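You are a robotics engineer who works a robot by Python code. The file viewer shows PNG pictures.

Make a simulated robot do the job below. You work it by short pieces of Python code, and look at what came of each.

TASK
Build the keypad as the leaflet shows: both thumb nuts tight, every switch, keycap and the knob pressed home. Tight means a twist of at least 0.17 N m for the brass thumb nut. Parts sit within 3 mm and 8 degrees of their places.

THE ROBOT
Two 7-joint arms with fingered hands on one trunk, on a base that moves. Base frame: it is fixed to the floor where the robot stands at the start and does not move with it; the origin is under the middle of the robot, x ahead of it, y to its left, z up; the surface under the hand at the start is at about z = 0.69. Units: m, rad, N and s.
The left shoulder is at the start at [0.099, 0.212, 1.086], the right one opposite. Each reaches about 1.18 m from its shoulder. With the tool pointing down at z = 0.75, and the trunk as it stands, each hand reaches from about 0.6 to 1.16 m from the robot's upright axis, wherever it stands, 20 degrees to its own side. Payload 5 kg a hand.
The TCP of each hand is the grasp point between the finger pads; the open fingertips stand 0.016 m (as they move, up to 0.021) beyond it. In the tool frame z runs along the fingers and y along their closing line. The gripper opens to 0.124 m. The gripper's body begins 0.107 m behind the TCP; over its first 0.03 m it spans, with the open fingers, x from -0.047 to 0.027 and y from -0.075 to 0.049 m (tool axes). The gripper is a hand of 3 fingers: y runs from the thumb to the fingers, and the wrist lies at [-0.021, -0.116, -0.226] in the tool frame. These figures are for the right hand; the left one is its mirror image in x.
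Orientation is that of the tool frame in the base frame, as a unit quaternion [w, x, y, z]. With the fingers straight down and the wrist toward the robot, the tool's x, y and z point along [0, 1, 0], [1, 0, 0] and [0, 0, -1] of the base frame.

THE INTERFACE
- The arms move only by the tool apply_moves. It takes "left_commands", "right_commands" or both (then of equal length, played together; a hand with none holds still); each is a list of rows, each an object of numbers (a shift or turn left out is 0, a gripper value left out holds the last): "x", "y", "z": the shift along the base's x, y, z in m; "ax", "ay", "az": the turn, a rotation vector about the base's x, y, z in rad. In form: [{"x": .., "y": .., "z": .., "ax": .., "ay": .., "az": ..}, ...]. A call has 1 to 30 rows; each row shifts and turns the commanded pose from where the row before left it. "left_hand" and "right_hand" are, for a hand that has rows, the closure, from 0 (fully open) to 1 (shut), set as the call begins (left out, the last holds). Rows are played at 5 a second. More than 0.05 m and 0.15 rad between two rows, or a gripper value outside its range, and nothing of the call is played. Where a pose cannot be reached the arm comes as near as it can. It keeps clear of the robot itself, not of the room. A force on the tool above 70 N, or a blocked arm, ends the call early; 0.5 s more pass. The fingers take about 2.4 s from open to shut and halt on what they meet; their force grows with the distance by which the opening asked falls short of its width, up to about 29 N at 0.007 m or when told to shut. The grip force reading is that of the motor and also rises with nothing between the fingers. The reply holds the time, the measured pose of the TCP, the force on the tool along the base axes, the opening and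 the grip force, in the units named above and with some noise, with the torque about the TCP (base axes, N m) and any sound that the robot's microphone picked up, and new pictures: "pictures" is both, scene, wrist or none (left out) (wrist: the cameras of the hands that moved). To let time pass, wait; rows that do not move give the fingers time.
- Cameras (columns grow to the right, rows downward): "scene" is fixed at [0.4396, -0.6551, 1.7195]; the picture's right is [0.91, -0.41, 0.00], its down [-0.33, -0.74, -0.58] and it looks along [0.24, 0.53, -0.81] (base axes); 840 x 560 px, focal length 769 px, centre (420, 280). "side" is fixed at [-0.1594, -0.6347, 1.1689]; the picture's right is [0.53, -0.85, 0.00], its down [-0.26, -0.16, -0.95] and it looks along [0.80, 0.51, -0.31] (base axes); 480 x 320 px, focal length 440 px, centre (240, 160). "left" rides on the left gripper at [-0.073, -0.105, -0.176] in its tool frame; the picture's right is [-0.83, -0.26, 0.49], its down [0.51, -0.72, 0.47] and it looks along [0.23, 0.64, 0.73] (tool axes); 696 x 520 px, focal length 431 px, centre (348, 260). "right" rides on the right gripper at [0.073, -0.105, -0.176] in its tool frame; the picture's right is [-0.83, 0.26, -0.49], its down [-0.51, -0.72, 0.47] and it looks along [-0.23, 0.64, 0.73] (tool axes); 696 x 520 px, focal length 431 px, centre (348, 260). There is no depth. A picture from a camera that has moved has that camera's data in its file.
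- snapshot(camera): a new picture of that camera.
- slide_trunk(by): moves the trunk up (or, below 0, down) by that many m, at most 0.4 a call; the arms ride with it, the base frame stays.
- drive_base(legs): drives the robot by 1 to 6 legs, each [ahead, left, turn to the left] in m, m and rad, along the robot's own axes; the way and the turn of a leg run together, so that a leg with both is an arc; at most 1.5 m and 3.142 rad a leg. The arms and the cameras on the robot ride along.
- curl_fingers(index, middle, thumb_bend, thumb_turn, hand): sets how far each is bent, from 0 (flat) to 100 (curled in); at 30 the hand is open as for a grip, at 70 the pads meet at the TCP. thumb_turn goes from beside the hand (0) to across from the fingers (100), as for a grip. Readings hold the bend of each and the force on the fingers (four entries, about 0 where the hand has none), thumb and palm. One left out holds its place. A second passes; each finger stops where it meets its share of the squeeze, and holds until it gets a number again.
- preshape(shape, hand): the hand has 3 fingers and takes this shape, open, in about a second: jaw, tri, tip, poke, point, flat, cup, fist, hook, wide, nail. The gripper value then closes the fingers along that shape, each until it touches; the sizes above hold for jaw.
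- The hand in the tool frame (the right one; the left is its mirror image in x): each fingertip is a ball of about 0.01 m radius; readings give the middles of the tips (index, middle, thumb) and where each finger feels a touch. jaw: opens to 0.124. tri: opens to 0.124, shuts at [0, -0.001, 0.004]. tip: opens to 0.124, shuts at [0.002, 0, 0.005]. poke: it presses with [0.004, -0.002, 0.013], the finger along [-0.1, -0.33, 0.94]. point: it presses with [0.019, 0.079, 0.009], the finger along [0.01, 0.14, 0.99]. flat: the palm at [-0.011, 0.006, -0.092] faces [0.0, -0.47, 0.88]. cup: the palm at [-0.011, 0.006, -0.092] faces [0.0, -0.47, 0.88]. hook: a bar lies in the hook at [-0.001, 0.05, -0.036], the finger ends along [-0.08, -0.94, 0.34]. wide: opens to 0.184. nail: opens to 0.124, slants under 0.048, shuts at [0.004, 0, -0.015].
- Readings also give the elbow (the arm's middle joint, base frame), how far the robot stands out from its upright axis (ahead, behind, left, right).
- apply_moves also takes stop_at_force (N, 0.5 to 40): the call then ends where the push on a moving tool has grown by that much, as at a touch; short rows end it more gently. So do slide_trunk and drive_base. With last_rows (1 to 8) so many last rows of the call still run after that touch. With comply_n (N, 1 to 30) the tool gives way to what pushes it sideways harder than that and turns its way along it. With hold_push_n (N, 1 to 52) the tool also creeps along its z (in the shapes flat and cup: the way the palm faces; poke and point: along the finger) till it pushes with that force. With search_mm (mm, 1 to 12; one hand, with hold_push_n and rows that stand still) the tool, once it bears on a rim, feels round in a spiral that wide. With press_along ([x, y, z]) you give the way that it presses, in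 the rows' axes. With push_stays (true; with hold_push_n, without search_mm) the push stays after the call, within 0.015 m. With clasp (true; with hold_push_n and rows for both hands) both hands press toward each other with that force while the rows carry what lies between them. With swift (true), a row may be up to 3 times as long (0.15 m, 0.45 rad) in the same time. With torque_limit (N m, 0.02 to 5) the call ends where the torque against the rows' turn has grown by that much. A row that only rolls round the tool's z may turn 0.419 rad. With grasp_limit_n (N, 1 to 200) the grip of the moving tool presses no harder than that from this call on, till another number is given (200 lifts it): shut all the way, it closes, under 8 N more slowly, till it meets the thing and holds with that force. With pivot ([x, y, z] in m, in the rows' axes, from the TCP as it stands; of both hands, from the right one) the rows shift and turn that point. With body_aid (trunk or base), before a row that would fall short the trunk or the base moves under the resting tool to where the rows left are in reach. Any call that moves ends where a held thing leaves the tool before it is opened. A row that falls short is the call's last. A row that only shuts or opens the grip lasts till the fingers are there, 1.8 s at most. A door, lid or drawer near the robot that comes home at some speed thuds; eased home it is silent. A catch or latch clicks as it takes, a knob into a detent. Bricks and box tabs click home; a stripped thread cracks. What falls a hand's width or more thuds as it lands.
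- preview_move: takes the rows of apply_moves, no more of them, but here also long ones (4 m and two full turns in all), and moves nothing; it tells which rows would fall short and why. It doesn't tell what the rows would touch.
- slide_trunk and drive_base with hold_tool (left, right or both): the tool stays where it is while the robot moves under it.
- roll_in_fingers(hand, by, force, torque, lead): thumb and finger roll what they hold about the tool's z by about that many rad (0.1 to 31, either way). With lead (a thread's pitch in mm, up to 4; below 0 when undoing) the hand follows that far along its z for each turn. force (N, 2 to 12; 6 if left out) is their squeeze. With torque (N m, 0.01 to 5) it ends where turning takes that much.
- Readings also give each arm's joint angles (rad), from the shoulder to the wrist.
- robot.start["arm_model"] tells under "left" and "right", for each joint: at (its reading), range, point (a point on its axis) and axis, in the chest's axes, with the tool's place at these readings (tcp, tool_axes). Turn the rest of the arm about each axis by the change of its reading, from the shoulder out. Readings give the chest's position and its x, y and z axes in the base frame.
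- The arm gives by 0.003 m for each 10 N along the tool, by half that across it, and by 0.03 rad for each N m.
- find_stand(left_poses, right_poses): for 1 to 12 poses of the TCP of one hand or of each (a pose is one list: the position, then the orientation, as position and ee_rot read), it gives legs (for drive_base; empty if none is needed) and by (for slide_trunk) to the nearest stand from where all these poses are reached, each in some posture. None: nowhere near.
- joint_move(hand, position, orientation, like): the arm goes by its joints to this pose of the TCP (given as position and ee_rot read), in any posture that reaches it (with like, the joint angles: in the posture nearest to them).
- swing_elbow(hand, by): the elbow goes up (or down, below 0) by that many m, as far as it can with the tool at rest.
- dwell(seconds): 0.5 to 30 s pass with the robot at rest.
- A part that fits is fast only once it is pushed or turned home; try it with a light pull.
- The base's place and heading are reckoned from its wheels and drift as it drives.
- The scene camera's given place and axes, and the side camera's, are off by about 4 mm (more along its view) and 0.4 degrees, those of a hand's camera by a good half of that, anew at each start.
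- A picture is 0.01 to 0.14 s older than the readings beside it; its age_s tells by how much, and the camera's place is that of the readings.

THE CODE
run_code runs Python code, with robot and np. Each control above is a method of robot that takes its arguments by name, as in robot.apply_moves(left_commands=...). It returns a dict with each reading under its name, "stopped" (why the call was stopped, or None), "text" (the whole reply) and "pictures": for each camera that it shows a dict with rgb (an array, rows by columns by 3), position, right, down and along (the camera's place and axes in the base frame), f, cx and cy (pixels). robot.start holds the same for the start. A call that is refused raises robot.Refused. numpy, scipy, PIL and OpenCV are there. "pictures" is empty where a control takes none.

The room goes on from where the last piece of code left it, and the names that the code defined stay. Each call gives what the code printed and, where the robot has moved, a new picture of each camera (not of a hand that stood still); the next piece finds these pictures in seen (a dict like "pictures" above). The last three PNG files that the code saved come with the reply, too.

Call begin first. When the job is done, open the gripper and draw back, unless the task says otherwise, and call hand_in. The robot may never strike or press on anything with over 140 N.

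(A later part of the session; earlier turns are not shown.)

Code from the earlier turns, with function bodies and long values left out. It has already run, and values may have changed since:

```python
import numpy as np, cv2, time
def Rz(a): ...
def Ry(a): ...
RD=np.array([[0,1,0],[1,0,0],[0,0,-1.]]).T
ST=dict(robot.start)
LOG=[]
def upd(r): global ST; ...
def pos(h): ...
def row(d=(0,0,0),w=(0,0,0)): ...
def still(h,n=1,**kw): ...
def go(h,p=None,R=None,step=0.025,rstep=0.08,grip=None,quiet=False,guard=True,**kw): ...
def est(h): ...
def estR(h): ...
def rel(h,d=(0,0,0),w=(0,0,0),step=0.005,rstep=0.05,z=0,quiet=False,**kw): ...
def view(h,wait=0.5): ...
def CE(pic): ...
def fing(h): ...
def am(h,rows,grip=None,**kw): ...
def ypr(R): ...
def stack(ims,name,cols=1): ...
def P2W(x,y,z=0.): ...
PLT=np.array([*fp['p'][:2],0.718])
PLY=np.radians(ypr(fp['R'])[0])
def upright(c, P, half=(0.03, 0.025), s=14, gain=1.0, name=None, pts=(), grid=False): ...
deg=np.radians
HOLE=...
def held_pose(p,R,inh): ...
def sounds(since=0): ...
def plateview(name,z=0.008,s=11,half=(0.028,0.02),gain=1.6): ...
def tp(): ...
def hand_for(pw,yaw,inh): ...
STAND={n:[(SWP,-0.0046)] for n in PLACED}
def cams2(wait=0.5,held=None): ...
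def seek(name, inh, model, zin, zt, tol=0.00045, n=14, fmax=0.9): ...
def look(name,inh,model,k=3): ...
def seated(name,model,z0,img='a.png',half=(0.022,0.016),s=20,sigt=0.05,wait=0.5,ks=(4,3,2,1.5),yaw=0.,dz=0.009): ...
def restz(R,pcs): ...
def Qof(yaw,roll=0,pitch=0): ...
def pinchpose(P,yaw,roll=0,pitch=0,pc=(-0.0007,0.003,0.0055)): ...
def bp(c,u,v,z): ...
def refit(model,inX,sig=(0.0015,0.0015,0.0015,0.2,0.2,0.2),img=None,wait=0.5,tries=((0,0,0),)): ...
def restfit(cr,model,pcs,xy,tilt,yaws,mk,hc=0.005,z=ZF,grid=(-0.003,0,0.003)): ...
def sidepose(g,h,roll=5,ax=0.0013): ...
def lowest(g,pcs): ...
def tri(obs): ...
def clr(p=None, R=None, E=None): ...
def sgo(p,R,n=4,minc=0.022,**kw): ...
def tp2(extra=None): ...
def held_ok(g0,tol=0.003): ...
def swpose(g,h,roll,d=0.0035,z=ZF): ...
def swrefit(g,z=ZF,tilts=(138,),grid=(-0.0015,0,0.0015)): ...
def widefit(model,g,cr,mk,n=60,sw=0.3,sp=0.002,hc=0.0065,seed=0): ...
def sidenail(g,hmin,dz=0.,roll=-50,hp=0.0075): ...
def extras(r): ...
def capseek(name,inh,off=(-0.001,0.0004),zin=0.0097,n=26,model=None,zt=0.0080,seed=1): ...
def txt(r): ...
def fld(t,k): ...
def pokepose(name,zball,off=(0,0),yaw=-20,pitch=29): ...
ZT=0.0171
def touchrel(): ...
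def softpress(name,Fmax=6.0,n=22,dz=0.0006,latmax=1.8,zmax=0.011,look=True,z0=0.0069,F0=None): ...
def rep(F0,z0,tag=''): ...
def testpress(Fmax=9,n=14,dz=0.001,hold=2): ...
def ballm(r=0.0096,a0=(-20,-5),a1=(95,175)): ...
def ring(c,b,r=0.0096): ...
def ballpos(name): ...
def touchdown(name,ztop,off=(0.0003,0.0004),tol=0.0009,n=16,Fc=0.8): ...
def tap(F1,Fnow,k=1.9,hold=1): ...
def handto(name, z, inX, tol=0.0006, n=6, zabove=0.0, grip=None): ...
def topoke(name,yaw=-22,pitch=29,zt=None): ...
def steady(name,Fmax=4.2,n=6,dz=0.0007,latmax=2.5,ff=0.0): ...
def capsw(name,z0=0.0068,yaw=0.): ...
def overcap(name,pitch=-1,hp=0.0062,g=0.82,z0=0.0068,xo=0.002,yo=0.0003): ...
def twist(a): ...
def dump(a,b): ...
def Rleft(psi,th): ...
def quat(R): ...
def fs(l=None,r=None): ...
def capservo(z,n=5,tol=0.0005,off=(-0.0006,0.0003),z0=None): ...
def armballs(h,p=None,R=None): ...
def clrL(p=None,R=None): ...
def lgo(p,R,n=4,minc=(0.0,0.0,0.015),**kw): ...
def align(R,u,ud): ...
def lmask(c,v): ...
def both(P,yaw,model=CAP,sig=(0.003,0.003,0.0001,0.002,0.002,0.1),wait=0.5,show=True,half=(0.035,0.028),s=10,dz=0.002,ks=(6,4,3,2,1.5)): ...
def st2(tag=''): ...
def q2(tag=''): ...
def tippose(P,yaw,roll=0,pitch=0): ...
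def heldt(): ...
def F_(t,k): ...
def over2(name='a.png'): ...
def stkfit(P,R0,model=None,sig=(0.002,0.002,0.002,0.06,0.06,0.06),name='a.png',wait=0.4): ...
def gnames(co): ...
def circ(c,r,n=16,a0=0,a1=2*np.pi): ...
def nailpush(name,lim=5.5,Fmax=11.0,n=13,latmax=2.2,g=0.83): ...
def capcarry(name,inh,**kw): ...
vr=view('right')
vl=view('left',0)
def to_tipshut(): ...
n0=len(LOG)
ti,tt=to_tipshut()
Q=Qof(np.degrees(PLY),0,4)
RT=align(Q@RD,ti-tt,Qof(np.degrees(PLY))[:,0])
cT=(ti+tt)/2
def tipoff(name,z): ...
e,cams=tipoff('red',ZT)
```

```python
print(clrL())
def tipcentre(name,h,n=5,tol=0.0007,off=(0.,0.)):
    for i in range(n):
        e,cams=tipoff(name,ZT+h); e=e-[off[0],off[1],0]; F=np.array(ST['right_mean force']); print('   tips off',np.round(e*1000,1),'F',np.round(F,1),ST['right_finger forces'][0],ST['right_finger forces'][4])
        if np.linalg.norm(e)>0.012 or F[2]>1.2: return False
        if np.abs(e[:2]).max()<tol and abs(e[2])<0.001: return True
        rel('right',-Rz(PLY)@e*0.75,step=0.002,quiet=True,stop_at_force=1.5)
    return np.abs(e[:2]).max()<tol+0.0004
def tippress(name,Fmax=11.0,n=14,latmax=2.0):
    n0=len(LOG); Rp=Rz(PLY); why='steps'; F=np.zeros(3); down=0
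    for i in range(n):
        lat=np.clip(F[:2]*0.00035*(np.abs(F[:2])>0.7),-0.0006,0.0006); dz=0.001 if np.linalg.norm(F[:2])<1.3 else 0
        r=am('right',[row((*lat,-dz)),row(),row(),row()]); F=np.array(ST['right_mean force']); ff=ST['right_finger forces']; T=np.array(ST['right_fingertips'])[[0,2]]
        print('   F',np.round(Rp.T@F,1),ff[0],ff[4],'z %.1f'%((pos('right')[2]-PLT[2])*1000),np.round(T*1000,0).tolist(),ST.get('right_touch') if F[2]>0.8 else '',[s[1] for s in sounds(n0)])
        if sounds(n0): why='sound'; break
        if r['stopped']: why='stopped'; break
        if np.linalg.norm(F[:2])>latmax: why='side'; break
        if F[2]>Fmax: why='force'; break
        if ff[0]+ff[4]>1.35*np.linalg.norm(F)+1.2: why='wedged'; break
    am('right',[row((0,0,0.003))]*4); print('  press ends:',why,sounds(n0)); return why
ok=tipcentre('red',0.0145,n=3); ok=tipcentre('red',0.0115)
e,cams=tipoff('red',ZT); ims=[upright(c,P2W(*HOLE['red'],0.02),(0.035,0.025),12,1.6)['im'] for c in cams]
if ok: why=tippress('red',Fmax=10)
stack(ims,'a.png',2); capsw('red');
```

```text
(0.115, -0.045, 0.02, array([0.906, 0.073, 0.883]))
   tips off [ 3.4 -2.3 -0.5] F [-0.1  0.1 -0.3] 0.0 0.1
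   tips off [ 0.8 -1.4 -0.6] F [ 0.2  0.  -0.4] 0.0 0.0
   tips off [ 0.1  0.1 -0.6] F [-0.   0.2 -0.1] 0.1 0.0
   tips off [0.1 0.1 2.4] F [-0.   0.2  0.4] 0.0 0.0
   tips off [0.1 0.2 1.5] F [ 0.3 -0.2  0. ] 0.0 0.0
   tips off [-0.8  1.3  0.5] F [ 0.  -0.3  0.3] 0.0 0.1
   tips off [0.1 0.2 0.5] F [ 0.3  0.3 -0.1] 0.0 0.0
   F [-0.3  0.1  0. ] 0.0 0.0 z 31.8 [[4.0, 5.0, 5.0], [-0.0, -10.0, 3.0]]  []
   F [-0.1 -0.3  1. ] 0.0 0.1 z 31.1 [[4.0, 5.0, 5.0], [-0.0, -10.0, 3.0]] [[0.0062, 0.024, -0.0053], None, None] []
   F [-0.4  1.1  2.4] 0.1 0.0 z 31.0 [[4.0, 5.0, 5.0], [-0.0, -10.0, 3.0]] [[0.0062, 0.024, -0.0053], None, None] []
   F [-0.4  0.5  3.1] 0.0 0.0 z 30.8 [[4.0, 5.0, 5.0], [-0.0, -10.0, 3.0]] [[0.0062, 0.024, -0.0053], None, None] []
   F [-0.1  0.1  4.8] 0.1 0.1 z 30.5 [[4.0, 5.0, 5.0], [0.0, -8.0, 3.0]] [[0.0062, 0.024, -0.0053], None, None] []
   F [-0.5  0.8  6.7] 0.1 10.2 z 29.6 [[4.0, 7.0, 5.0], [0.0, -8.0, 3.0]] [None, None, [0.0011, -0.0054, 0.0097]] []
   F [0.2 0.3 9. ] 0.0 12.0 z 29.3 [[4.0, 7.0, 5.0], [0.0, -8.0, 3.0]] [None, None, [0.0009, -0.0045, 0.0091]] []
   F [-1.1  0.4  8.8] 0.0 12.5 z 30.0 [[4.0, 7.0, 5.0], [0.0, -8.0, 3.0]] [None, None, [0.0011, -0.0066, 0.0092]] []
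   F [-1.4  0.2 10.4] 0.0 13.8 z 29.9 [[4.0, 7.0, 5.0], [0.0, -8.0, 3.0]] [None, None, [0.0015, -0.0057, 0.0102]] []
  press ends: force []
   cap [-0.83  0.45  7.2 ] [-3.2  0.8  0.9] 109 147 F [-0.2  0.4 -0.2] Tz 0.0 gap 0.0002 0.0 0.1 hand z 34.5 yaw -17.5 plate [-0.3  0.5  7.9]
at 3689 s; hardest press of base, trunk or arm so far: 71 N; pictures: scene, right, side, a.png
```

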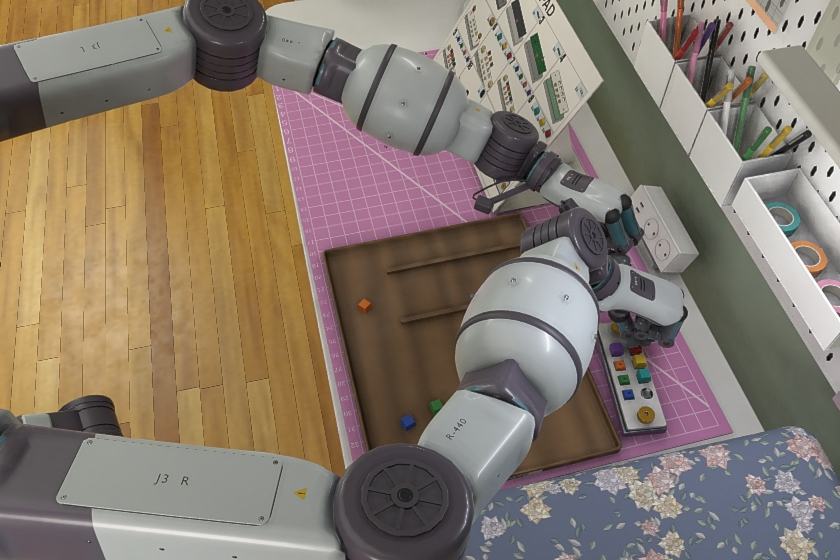

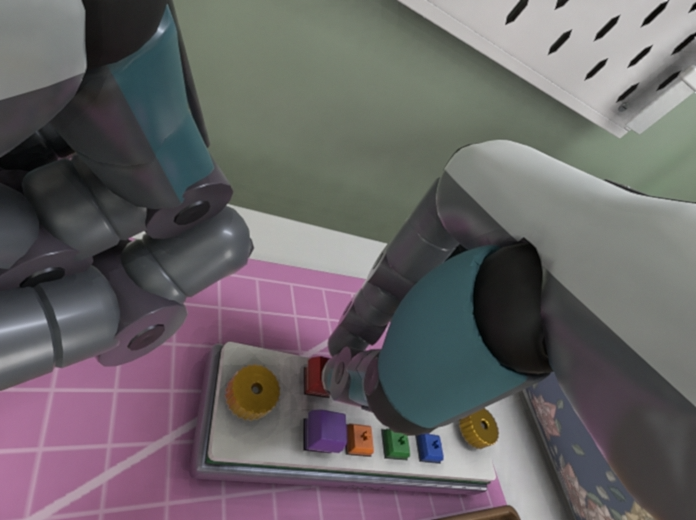

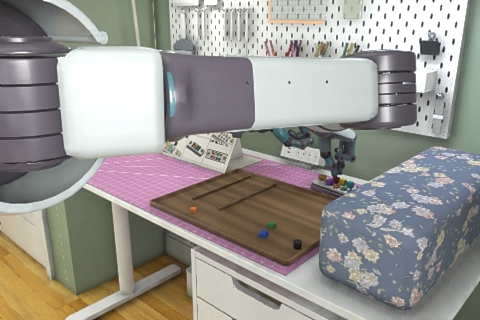

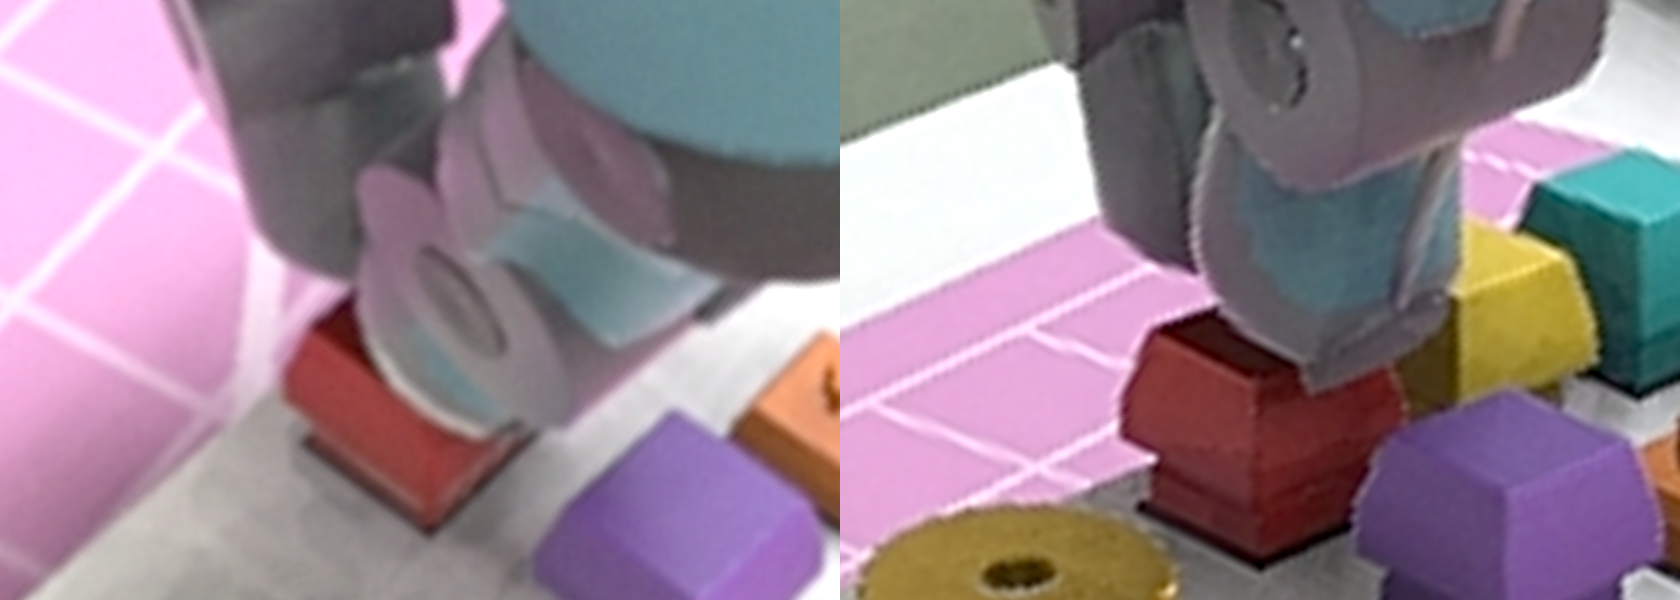

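```python
n0=len(LOG)
RT=Qof(np.degrees(PLY)-12,0,0.0)@RD
r=sgo(P2W(HOLE['red'][0]-0.003,HOLE['red'][1]+0.002,ZT+0.018)-RT@cT,RT,1,stop_at_force=1.5,step=0.004); print(clrL())
ok=tipcentre('red',0.0145,n=3); ok=tipcentre('red',0.0115)
e,cams=tipoff('red',ZT); ims=[upright(c,P2W(*HOLE['red'],0.02),(0.035,0.025),12,1.6)['im'] for c in cams]
if ok: why=tippress('red',Fmax=10)
stack(ims,'a.png',2); capsw('red');
```

```text
stage 1 gap to cover 0.113 table 0.212 bin 0.142 elbow [0.5083, -0.4609, 1.0617] 
(0.115, -0.045, 0.033, array([0.906, 0.073, 0.883]))
   tips off [ 0.   0.1 -0.1] F [-0.1 -0.3  0.5] 0.0 0.1
   tips off [0.  0.1 2.8] F [ 0.3  0.1 -0.2] 0.0 0.0
   tips off [-0.   0.2  1.4] F [-0.  -0.2  0.2] 0.0 0.0
   tips off [-0.   0.2 -0.5] F [ 0.4  0.  -0. ] 0.0 0.1
   F [ 0.1 -0.1  0.3] 0.1 0.1 z 32.7 [[4.0, 6.0, 5.0], [1.0, -10.0, 4.0]]  []
   F [-0.2 -0.   0.3] 0.0 0.1 z 32.2 [[4.0, 6.0, 5.0], [1.0, -10.0, 4.0]]  []
   F [0.1 0.1 1. ] 0.0 0.0 z 31.3 [[4.0, 6.0, 5.0], [1.0, -10.0, 4.0]] [None, None, [0.0015, -0.0057, 0.0102]] []
   F [ 0.4 -0.1  2.7] 0.0 0.0 z 31.0 [[4.0, 6.0, 5.0], [1.0, -10.0, 4.0]] [None, None, [0.0015, -0.0057, 0.0102]] []
   F [0.5 0.9 4.9] 0.0 0.1 z 30.3 [[4.0, 6.0, 5.0], [1.0, -10.0, 4.0]] [None, None, [0.0015, -0.0057, 0.0102]] []
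   F [0.5 1.2 5.3] 0.0 0.1 z 30.1 [[4.0, 6.0, 5.0], [1.0, -10.0, 4.0]] [None, None, [0.0015, -0.0057, 0.0102]] []
   F [-0.1  0.3  6.3] 0.1 0.0 z 30.0 [[4.0, 6.0, 5.0], [1.0, -10.0, 4.0]] [None, None, [0.0015, -0.0057, 0.0102]] []
   F [0.3 0.5 7.4] 8.9 0.0 z 29.9 [[4.0, 6.0, 5.0], [1.0, -10.0, 4.0]] [[0.0041, 0.0022, 0.0098], None, None] []
  (resync right [-1.2  0.   4.5] [ 0.    -0.002 -0.002] )
   F [0.1 0.1 8.3] 9.4 0.0 z 30.6 [[4.0, 6.0, 5.0], [1.0, -10.0, 4.0]] [[0.0032, 0.0025, 0.0092], None, None] []
   F [-0.5 -0.4  9.1] 9.4 0.0 z 30.7 [[4.0, 6.0, 5.0], [1.0, -10.0, 4.0]] [[0.0029, 0.002, 0.0086], None, None] []
   F [-0.3 -0.8 10.5] 9.9 9.2 z 30.6 [[4.0, 6.0, 5.0], [1.0, -10.0, 4.0]] [[0.0027, 0.0009, 0.0092], None, [0.001, -0.005, 0.0091]] []
  (resync right [ 0.1 -0.6 -5.2] [-0.001  0.002  0.003] )
  press ends: force []
   cap [-1.04  0.54  7.24] [-2.8  1.1 -0.7] 108 130 F [ 0.2 -0.   0.1] Tz 0.02 gap 0.0002 0.0 0.0 hand z 33.4 yaw -12.4 plate [-0.3  0.4  7.9]
at 3705 s; hardest press of base, trunk or arm so far: 71 N; pictures: scene, right, side, a.png
```

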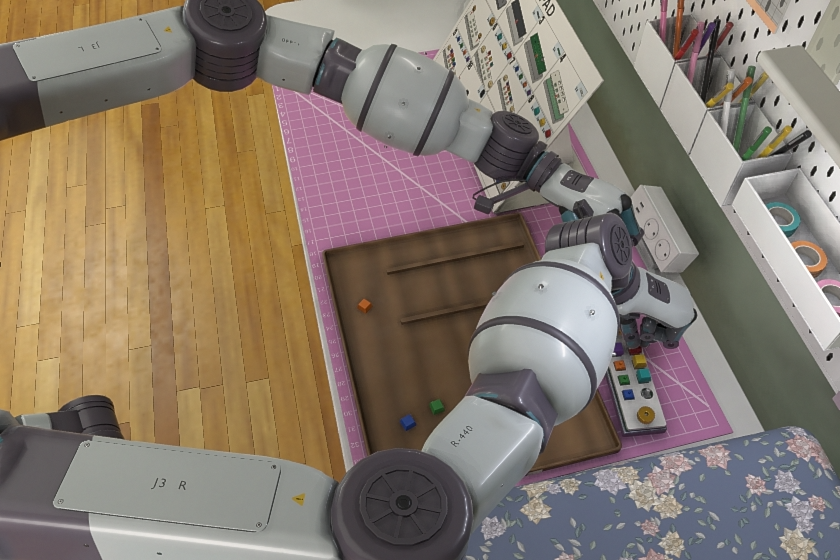

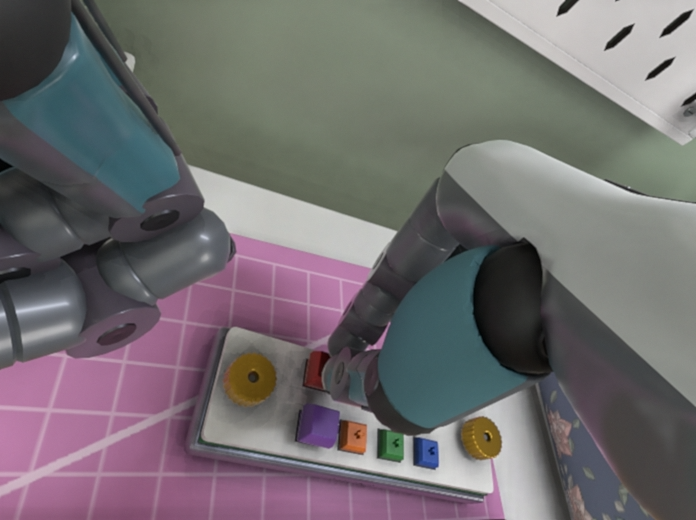

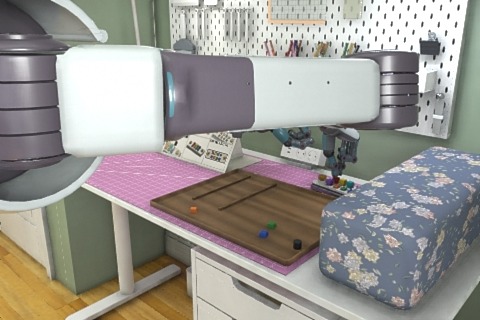

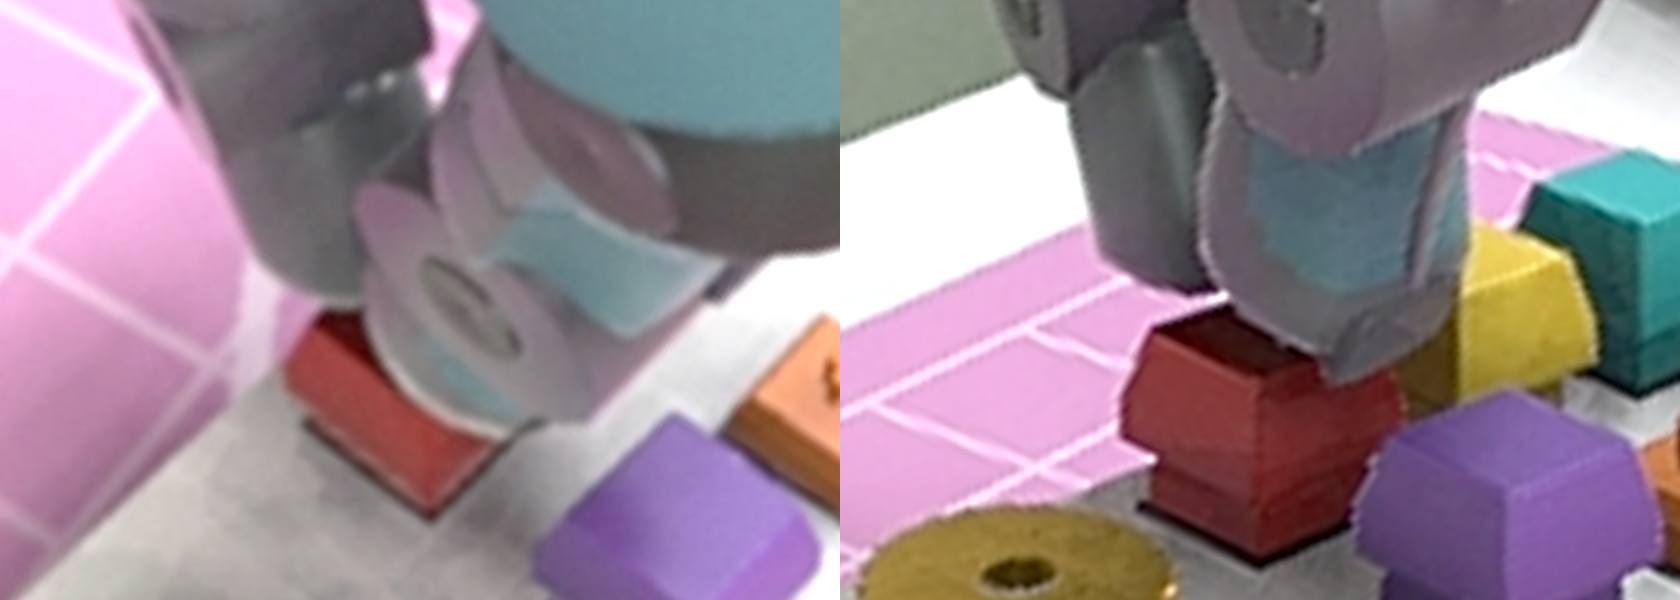

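```python
n0=len(LOG)
def tippress(name,Fmax=11.5,n=16,latmax=2.0):
    n0=len(LOG); Rp=Rz(PLY); why='steps'; F=np.zeros(3)
    for i in range(n):
        lat=np.clip(F[:2]*0.00035*(np.abs(F[:2])>0.7),-0.0006,0.0006); dz=0.001 if np.linalg.norm(F[:2])<1.3 else 0
        r=am('right',[row((*lat,-dz)),row(),row(),row()]); F=np.array(ST['right_mean force']); ff=ST['right_finger forces']; T=np.array(ST['right_fingertips'])[[0,2]]
        print('   F',np.round(Rp.T@F,1),ff[0],ff[4],'z %.1f'%((pos('right')[2]-PLT[2])*1000),np.round(T*1000,0).tolist(),[s[1] for s in sounds(n0)])
        if sounds(n0): why='sound'; break
        if r['stopped']: why='stopped'; break
        if np.linalg.norm(F[:2])>latmax: why='side'; break
        if F[2]>Fmax: why='force'; break
    am('right',[row((0,0,0.004))]*4); print('  press ends:',why,sounds(n0)); return why
rel('right',(0,0,max(0,0.778-est('right')[2])),step=0.006,quiet=True)
inX=dict(p=Ry(deg(17))@np.array([0,0,-0.0068])+np.array([-0.0007,0.002,0.0055]),yaw=deg(5),pitch=deg(17))
inO=dict(inX); inO['p']=inX['p']+[0.0015,0,0]
p,R=hand_for(P2W(*HOLE['purple'],0.0068),PLY,inO)
sgo([p[0],p[1],0.778],R,2); upd(robot.preshape(shape='nail',hand='right')); still('right',9,grip=0.86,grasp_limit_n=2.5); fing('right')
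sgo(p+[0,0,0.016],R,2,step=0.005,stop_at_force=2)
ok=handto('purple',0.0168,inO,n=3) and handto('purple',0.0105,inO,n=3)
vr=view('right'); vl=view('left',0); stack([upright(CE(v),P2W(-0.003,0.036,0.012),(0.032,0.022),14,1.6)['im'] for v in (vr,vl)],'a.png',1); print(ok,sounds(n0))
```

```text
stage 1 gap to cover 0.116 table 0.215 bin 0.186 elbow [0.4949, -0.4814, 1.0733] 
  stage 2 gap to cover 0.098 table 0.190 bin 0.230 elbow [0.4803, -0.5021, 1.07] 
  tips [[0.0055, 0.019, -0.014], [-0.0128, -0.0044, -0.0566], [0.0034, -0.0204, -0.016]] forces [0.1, 0.0, 0.1, 0.0, 0.0, 0.0] gap 0.0184 gf 0.0
  stage 1 gap to cover 0.085 table 0.172 bin 0.233 elbow [0.4833, -0.5008, 1.0608] 
  stage 2 gap to cover 0.073 table 0.154 bin 0.236 elbow [0.4826, -0.4978, 1.0517] 
   hand off [ 2.6 -1.   5.1] F [-0.2  0.1  0.2] 0.0 0.0
   hand off [ 0.9 -0.9  1.2] F [-0.1  0.1  0.2] 0.0 0.0
   hand off [0.  0.3 0.1] F [-0.2  0.1  0.3] 0.1 0.0
   hand off [0.  0.3 6.4] F [ 0.1 -0.4 -0.2] 0.0 0.0
   hand off [0.1 0.1 0.3] F [ 0.2 -0.2 -0.3] 0.1 0.0
True []
at 3722 s; hardest press of base, trunk or arm so far: 71 N; pictures: scene, right, side, a.png
```

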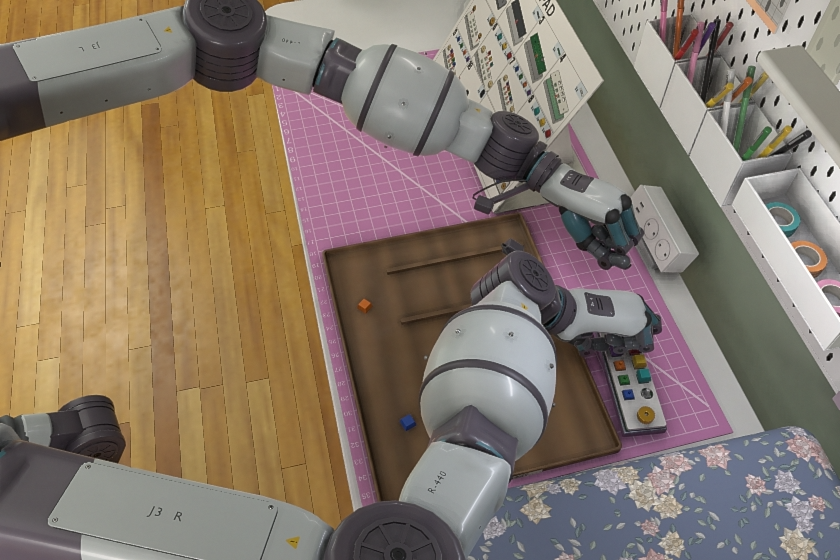

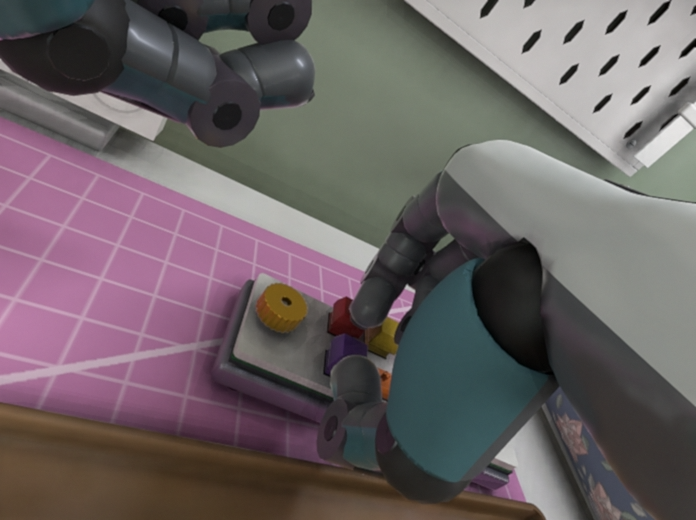

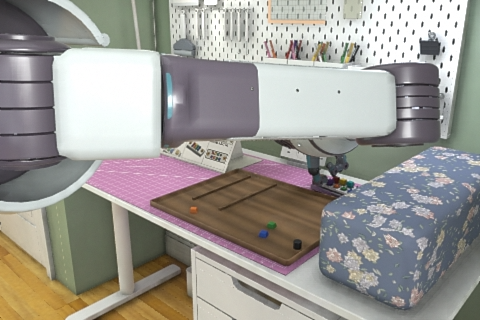

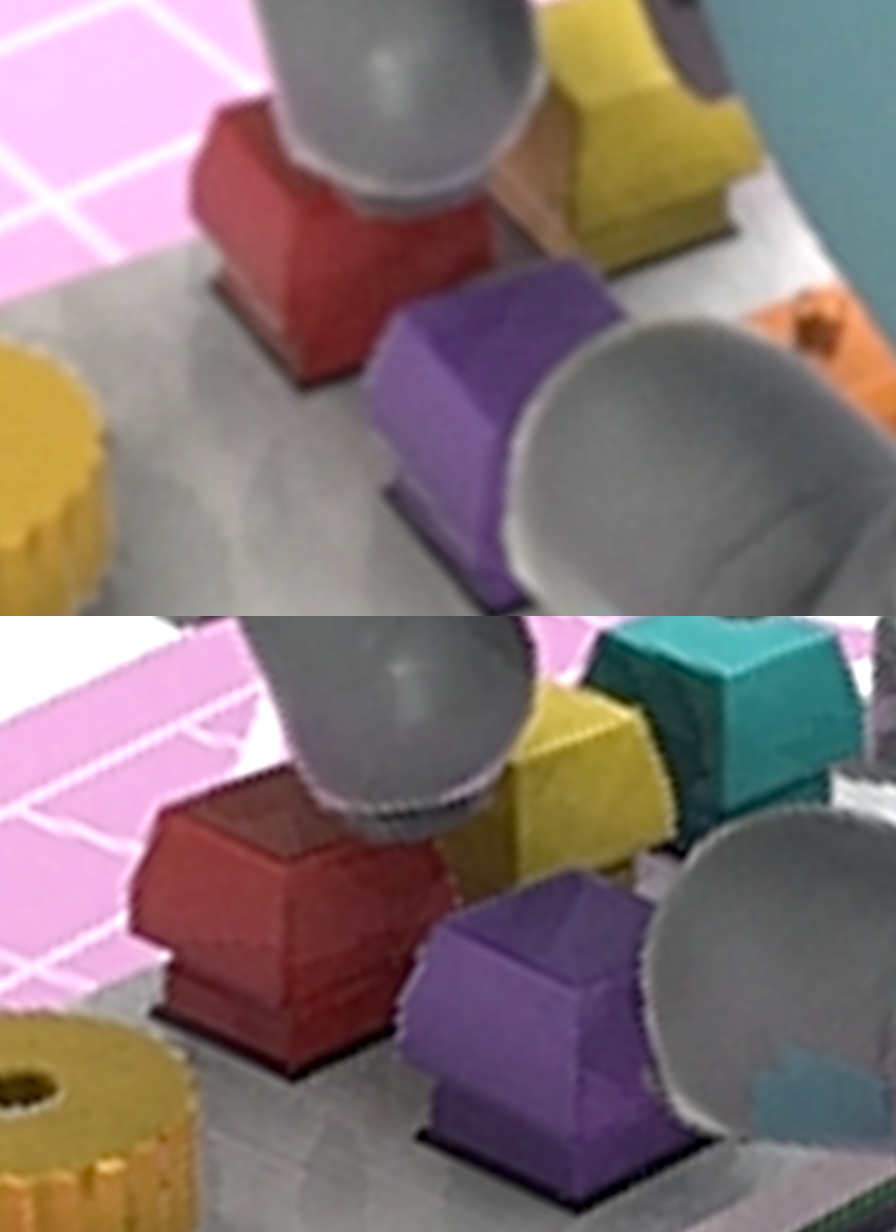

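```python
n0=len(LOG)
def handoff(name,z,inX):
    cams,masks,pt,Rt=cams2(0.5,P2W(*HOLE[name],0.007)); return Rz(PLY).T@(held_pose(pt,Rt,inX)[0]-P2W(*HOLE[name],z))
for i in range(5):
    am('right',[row(Rz(PLY)@np.array([-0.0003 if i<2 else 0,0,-0.001]))]); e=handoff('purple',0,inX); ff=ST['right_finger forces']
    print(np.round(e*1000,1),np.round(Rz(PLY).T@ST['right_mean force'],1),ff[0],ff[4],ST['right_touch'] if max(ff)>0.3 else '')
    if max(ff)>0.5 or e[2]<0.0072: break
vr=view('right',0); vl=view('left',0); ims=[upright(CE(v),P2W(-0.003,0.036,0.012),(0.032,0.022),12,1.6)['im'] for v in (vr,vl)]
stack(ims,'a.png',2); print(sounds(n0))
```

```text
[-1.3  0.2 10.3] [-0.2  0.1  0.1] 0.0 0.0 
[-1.8 -0.1  8.8] [ 0.1 -0.1 -0.1] 0.0 0.1 
[-1.8 -0.1  7.5] [-0.3 -0.  -0. ] 0.0 0.1 
[-1.8 -0.1  6.4] [-0.4  0.1 -0.3] 0.0 0.0 
[]
at 3726 s; hardest press of base, trunk or arm so far: 71 N; pictures: scene, right, side, a.png
```

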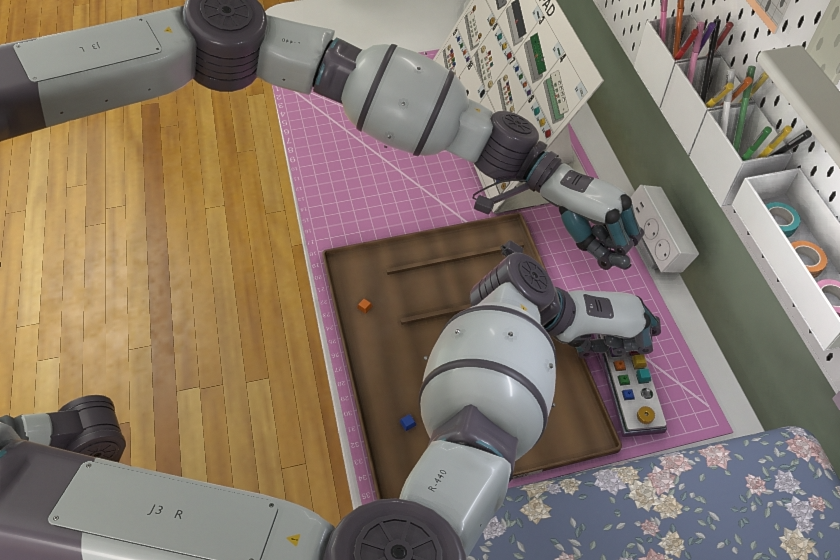

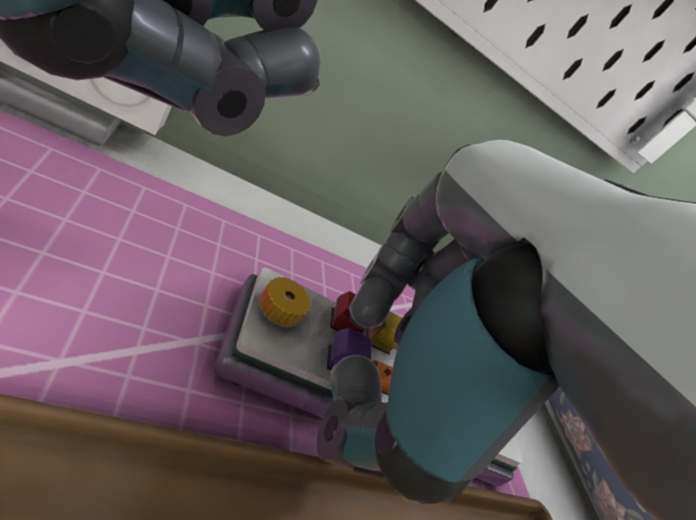

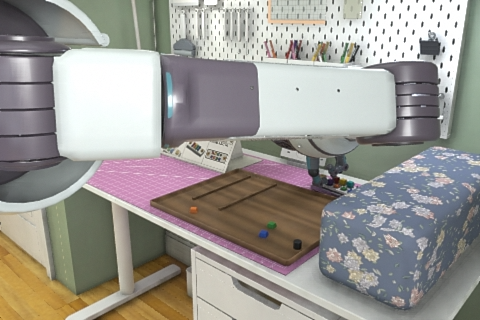

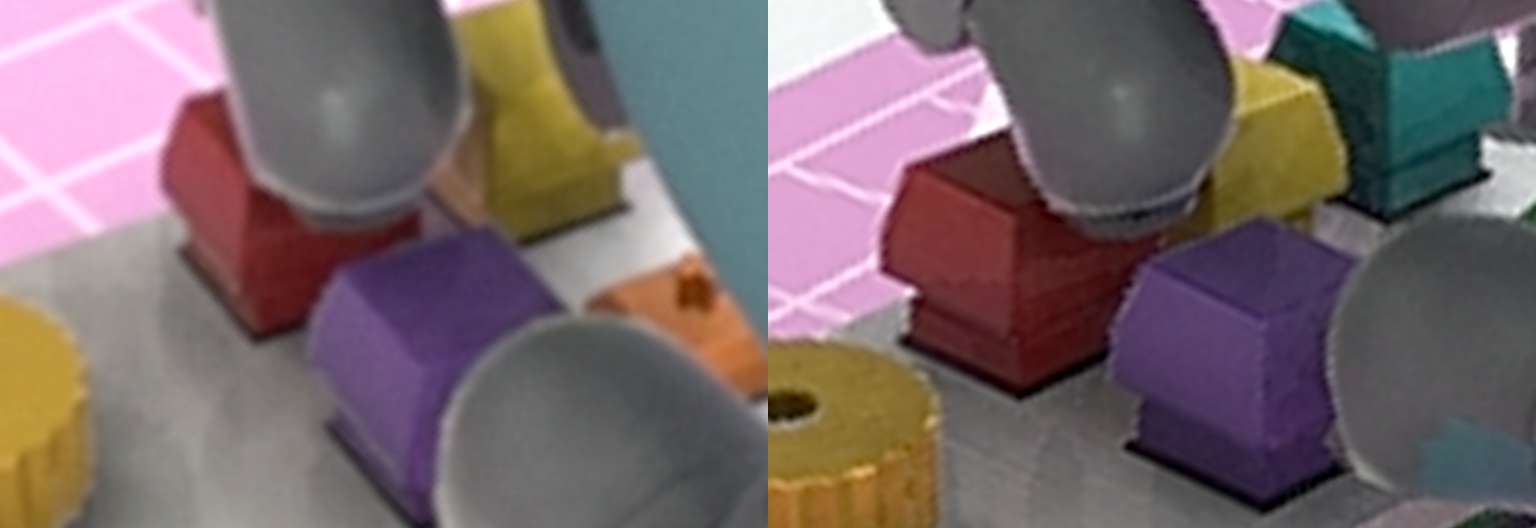

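```python
n0=len(LOG)
am('right',[row(Rz(PLY)@np.array([0.0003,0.0002,-0.001]))]); e=handoff('purple',0,inX); ff=ST['right_finger forces']
print(np.round(e*1000,1),np.round(Rz(PLY).T@ST['right_mean force'],1),ff[0],ff[4],ST['right_touch'] if max(ff)>0.3 else '')
still('right',8,grip=1.0,grasp_limit_n=2.5); fing('right'); print(ST['right_touch']); ims=[capsw('purple')[0]]; g0=ST['right_finger_gap']
if min(ST['right_finger forces'][0],ST['right_finger forces'][4])>1 and np.linalg.norm(ST['right_mean force'][:2])<1.5:
    for k in range(3):
        rel('right',(0,0,0.002),step=0.001,quiet=True); im,f=capsw('purple',z0=0.007+0.002*(k+1)); ims.append(im)
stack(ims,'a.png',2); print(sounds(n0))
```

```text
[-0.7  0.9  5.4] [0.2 0.5 0.5] 0.1 0.0 
  tips [[0.0052, 0.015, -0.0138], [-0.0128, -0.0042, -0.0632], [0.0029, -0.0164, -0.0167]] forces [2.9, 0.0, 0.0, 0.0, 0.2, 0.0] gap 0.0102 gf 2.9
[[-0.0007, 0.0079, -0.0059], None, None]
   cap [-0.26  0.26  7.15] [-4.9 -1.7  2.6] 93 114 F [ 2.3 -0.1  1. ] Tz -0.01 gap 0.0102 2.8 0.1 hand z 7.9 yaw -5.3 plate [-0.3  0.3  7.8]
[]
at 3729 s; hardest press of base, trunk or arm so far: 71 N; pictures: scene, right, side, a.png
```

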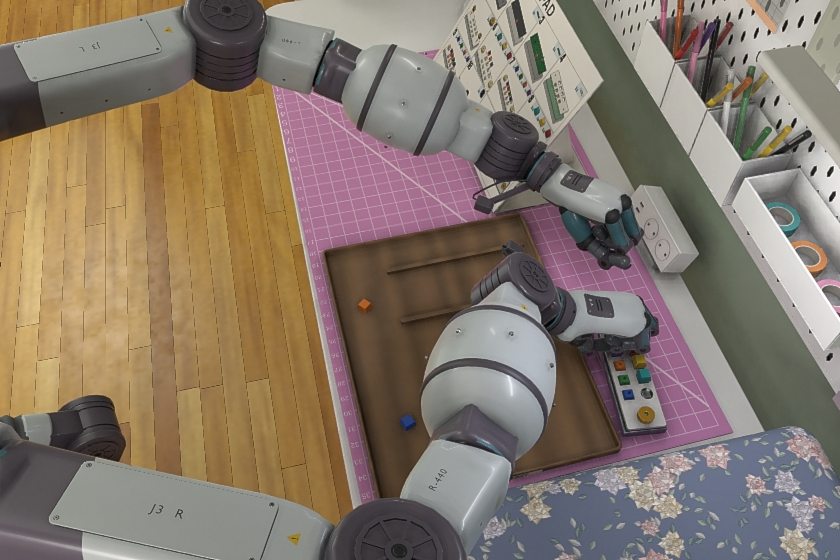

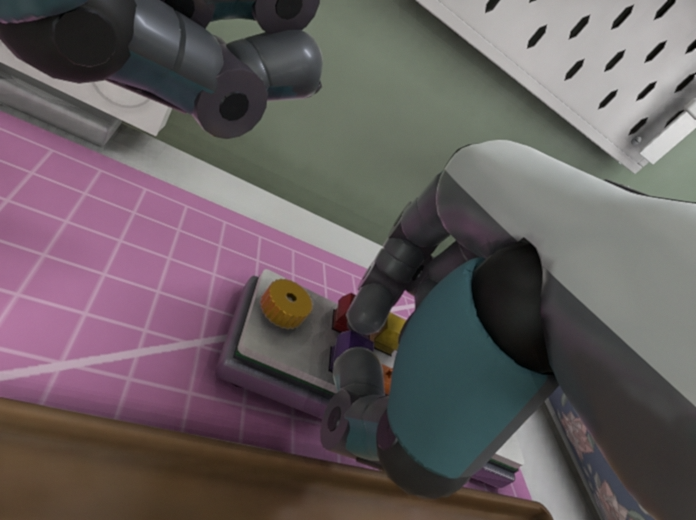

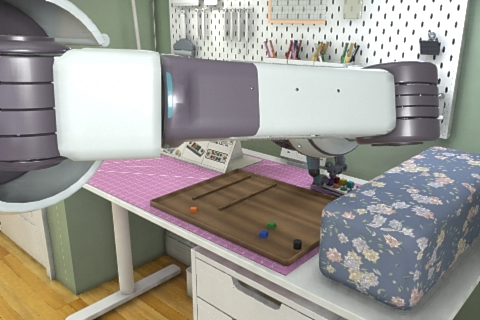

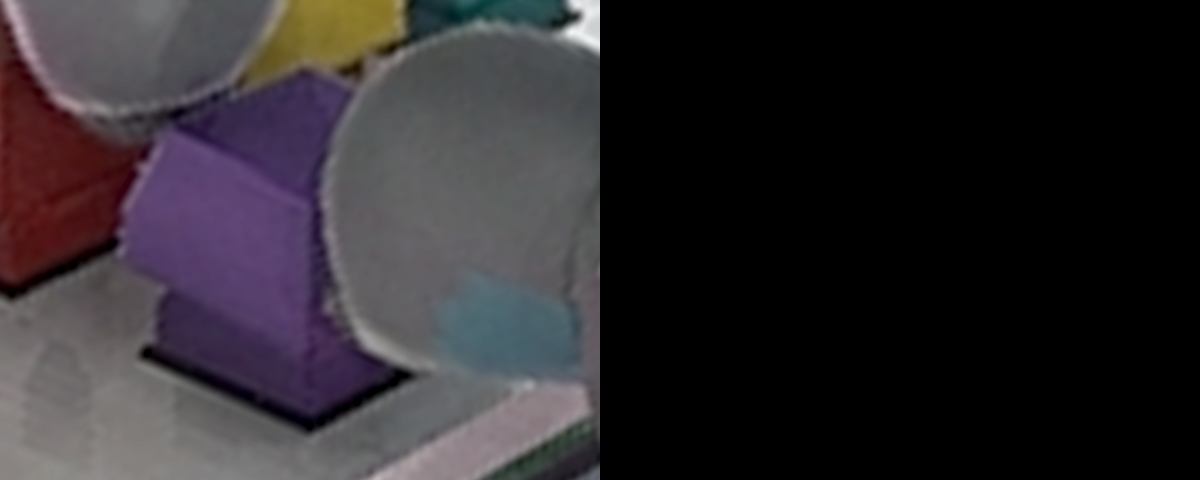

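```python
r=still('right',3); print(r['text'])
print(inX, STAND.keys())
stack(plateview('purple',0.010,14,(0.034,0.022)),'a.png',2)
```

```text
time_s: 3730.1
left_position: [1.0088, -0.1442, 0.7939]
left_ee_rot: [0.349, 0.9, 0.243, 0.094]
left_wrist_force: [-0.2, 0.5, -0.3]
left_mean force: [0.19, -0.23, -0.1]
left_ft_torque: [-0.01, 0.04, 0.01]
left_finger_gap: 0.0004
left_grasp_force: 0.0
left_shape: fist
left_bend: [100.0, 100.0, 85.0, 84.0]
left_finger forces: [0.0, 0.0, 0.0, 0.0, 0.0, 0.1]
left_fingertips: [[-0.0078, -0.0052, -0.0706], [0.0135, -0.0092, -0.0695], [-0.0254, 0.021, -0.022]]
left_joint angles: [2.073, 0.288, -1.827, 0.981, 0.375, 0.356, 1.169]
left_elbow: [0.5619, 0.3141, 1.016]
right_position: [0.9495, -0.2393, 0.7266]
right_ee_rot: [0.122, 0.826, 0.544, 0.083]
right_wrist_force: [2.1, -1.0, 1.5]
right_mean force: [2.56, -0.69, 0.95]
right_ft_torque: [0.01, 0.04, 0.03]
right_finger_gap: 0.0101
right_grasp_force: 3.0
right_shape: nail
right_bend: [73.0, 96.0, 50.0, 100.0]
right_finger forces: [3.0, 0.0, 0.0, 0.0, 0.3, 0.1]
right_fingertips: [[0.0052, 0.015, -0.0138], [-0.0128, -0.0042, -0.0632], [0.0029, -0.0164, -0.0167]]
right_touch: [[-0.0008, 0.008, -0.0059], -, -]
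right_joint angles: [2.128, 0.702, -1.836, 1.573, 0.503, -1.168, 1.677]
right_elbow: [0.4848, -0.4951, 1.0486]
right joints allow a turn about the tool's z of: [1.571, -1.047]
trunk travel left (down, up): [-0.275, 0.288]
robot x, y, heading: [0.001, -0.0001, 0.003]
stands out: [1.038, 0.297, 0.406, 0.584]
chest position: [0.0844, 0.0007, 1.0959]
chest axes: [[0.807, 0.0013, -0.5906], [-0.0016, 1.0, 0.0], [0.5906, 0.0009, 0.807]]
hardest press of base, trunk or arm so far: 71 N
stops so far: 1
{'p': array([-0.0027,  0.002 , -0.001 ]), 'yaw': np.float64(0.08726646259971647), 'pitch': np.float64(0.29670597283903605)} dict_keys(['yellow', 'teal', 'purple', 'orange', 'green', 'blue', 'red'])
at 3730 s; hardest press of base, trunk or arm so far: 71 N; pictures: scene, side, a.png
```

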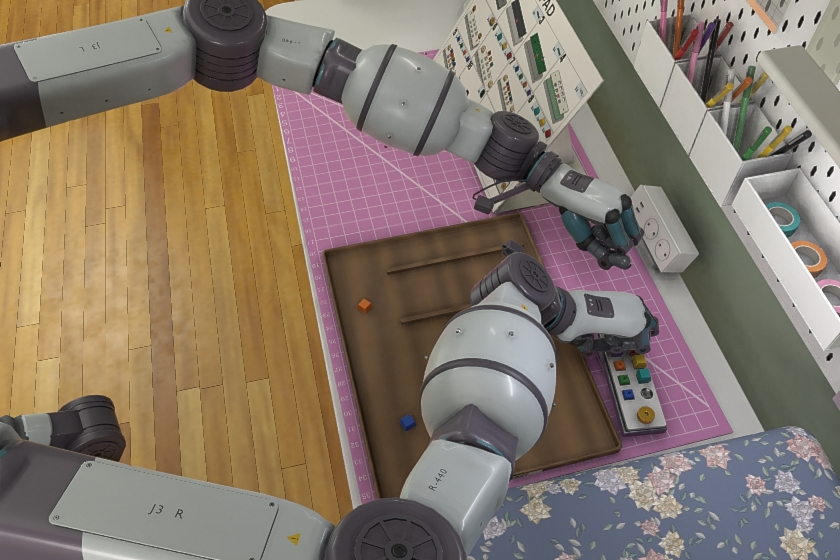

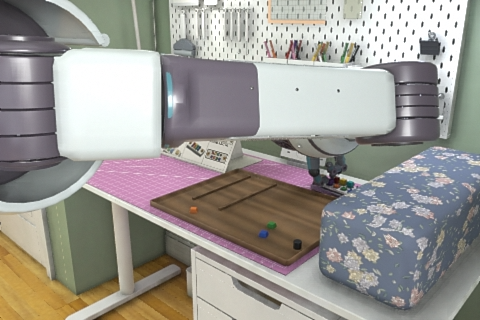

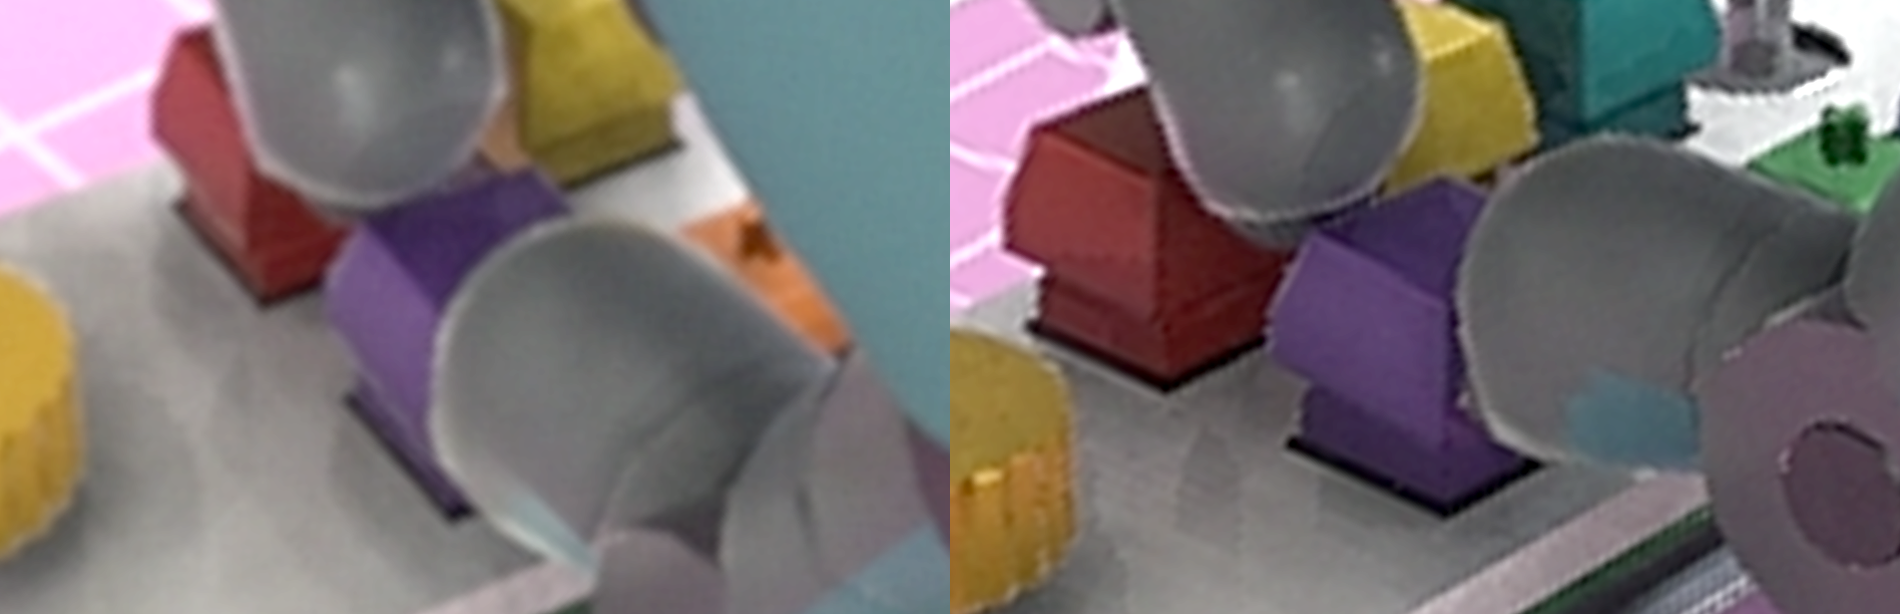

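```python
Rp=Rz(PLY); n0=len(LOG)
def rd():
    F=np.array(ST['right_mean force']); print('   F',np.round(Rp.T@F,1),ST['right_finger forces'][0],ST['right_finger forces'][4],'gap',ST['right_finger_gap'],'p',np.round(Rp.T@(pos('right')-PLT)*1000,1),ST.get('right_touch'),[s[1] for s in sounds(n0)]); return F
for i in range(3):
    F=np.array(ST['right_mean force'])
    if abs((Rp.T@F)[0])<0.8: break
    am('right',[row(Rp@np.array([0.0008*np.sign((Rp.T@F)[0]),0,0.0])),row(),row(),row()]); F=rd()
stack(plateview('purple',0.010,14,(0.034,0.022)),'a.png',2)
```

```text
F [ 1.5 -0.2  0.6] 2.2 0.9 gap 0.0101 p [-14.   36.1   8.6] [[-0.0014, 0.0085, -0.0056], None, [-0.002, -0.0086, -0.0054]] []
   F [0.5 0.  0.8] 1.9 0.9 gap 0.0102 p [-15.2  35.6   9.8] [[-0.0014, 0.0068, -0.0051], None, [-0.0033, -0.0082, -0.0076]] []
at 3732 s; hardest press of base, trunk or arm so far: 71 N; pictures: scene, side, a.png
```

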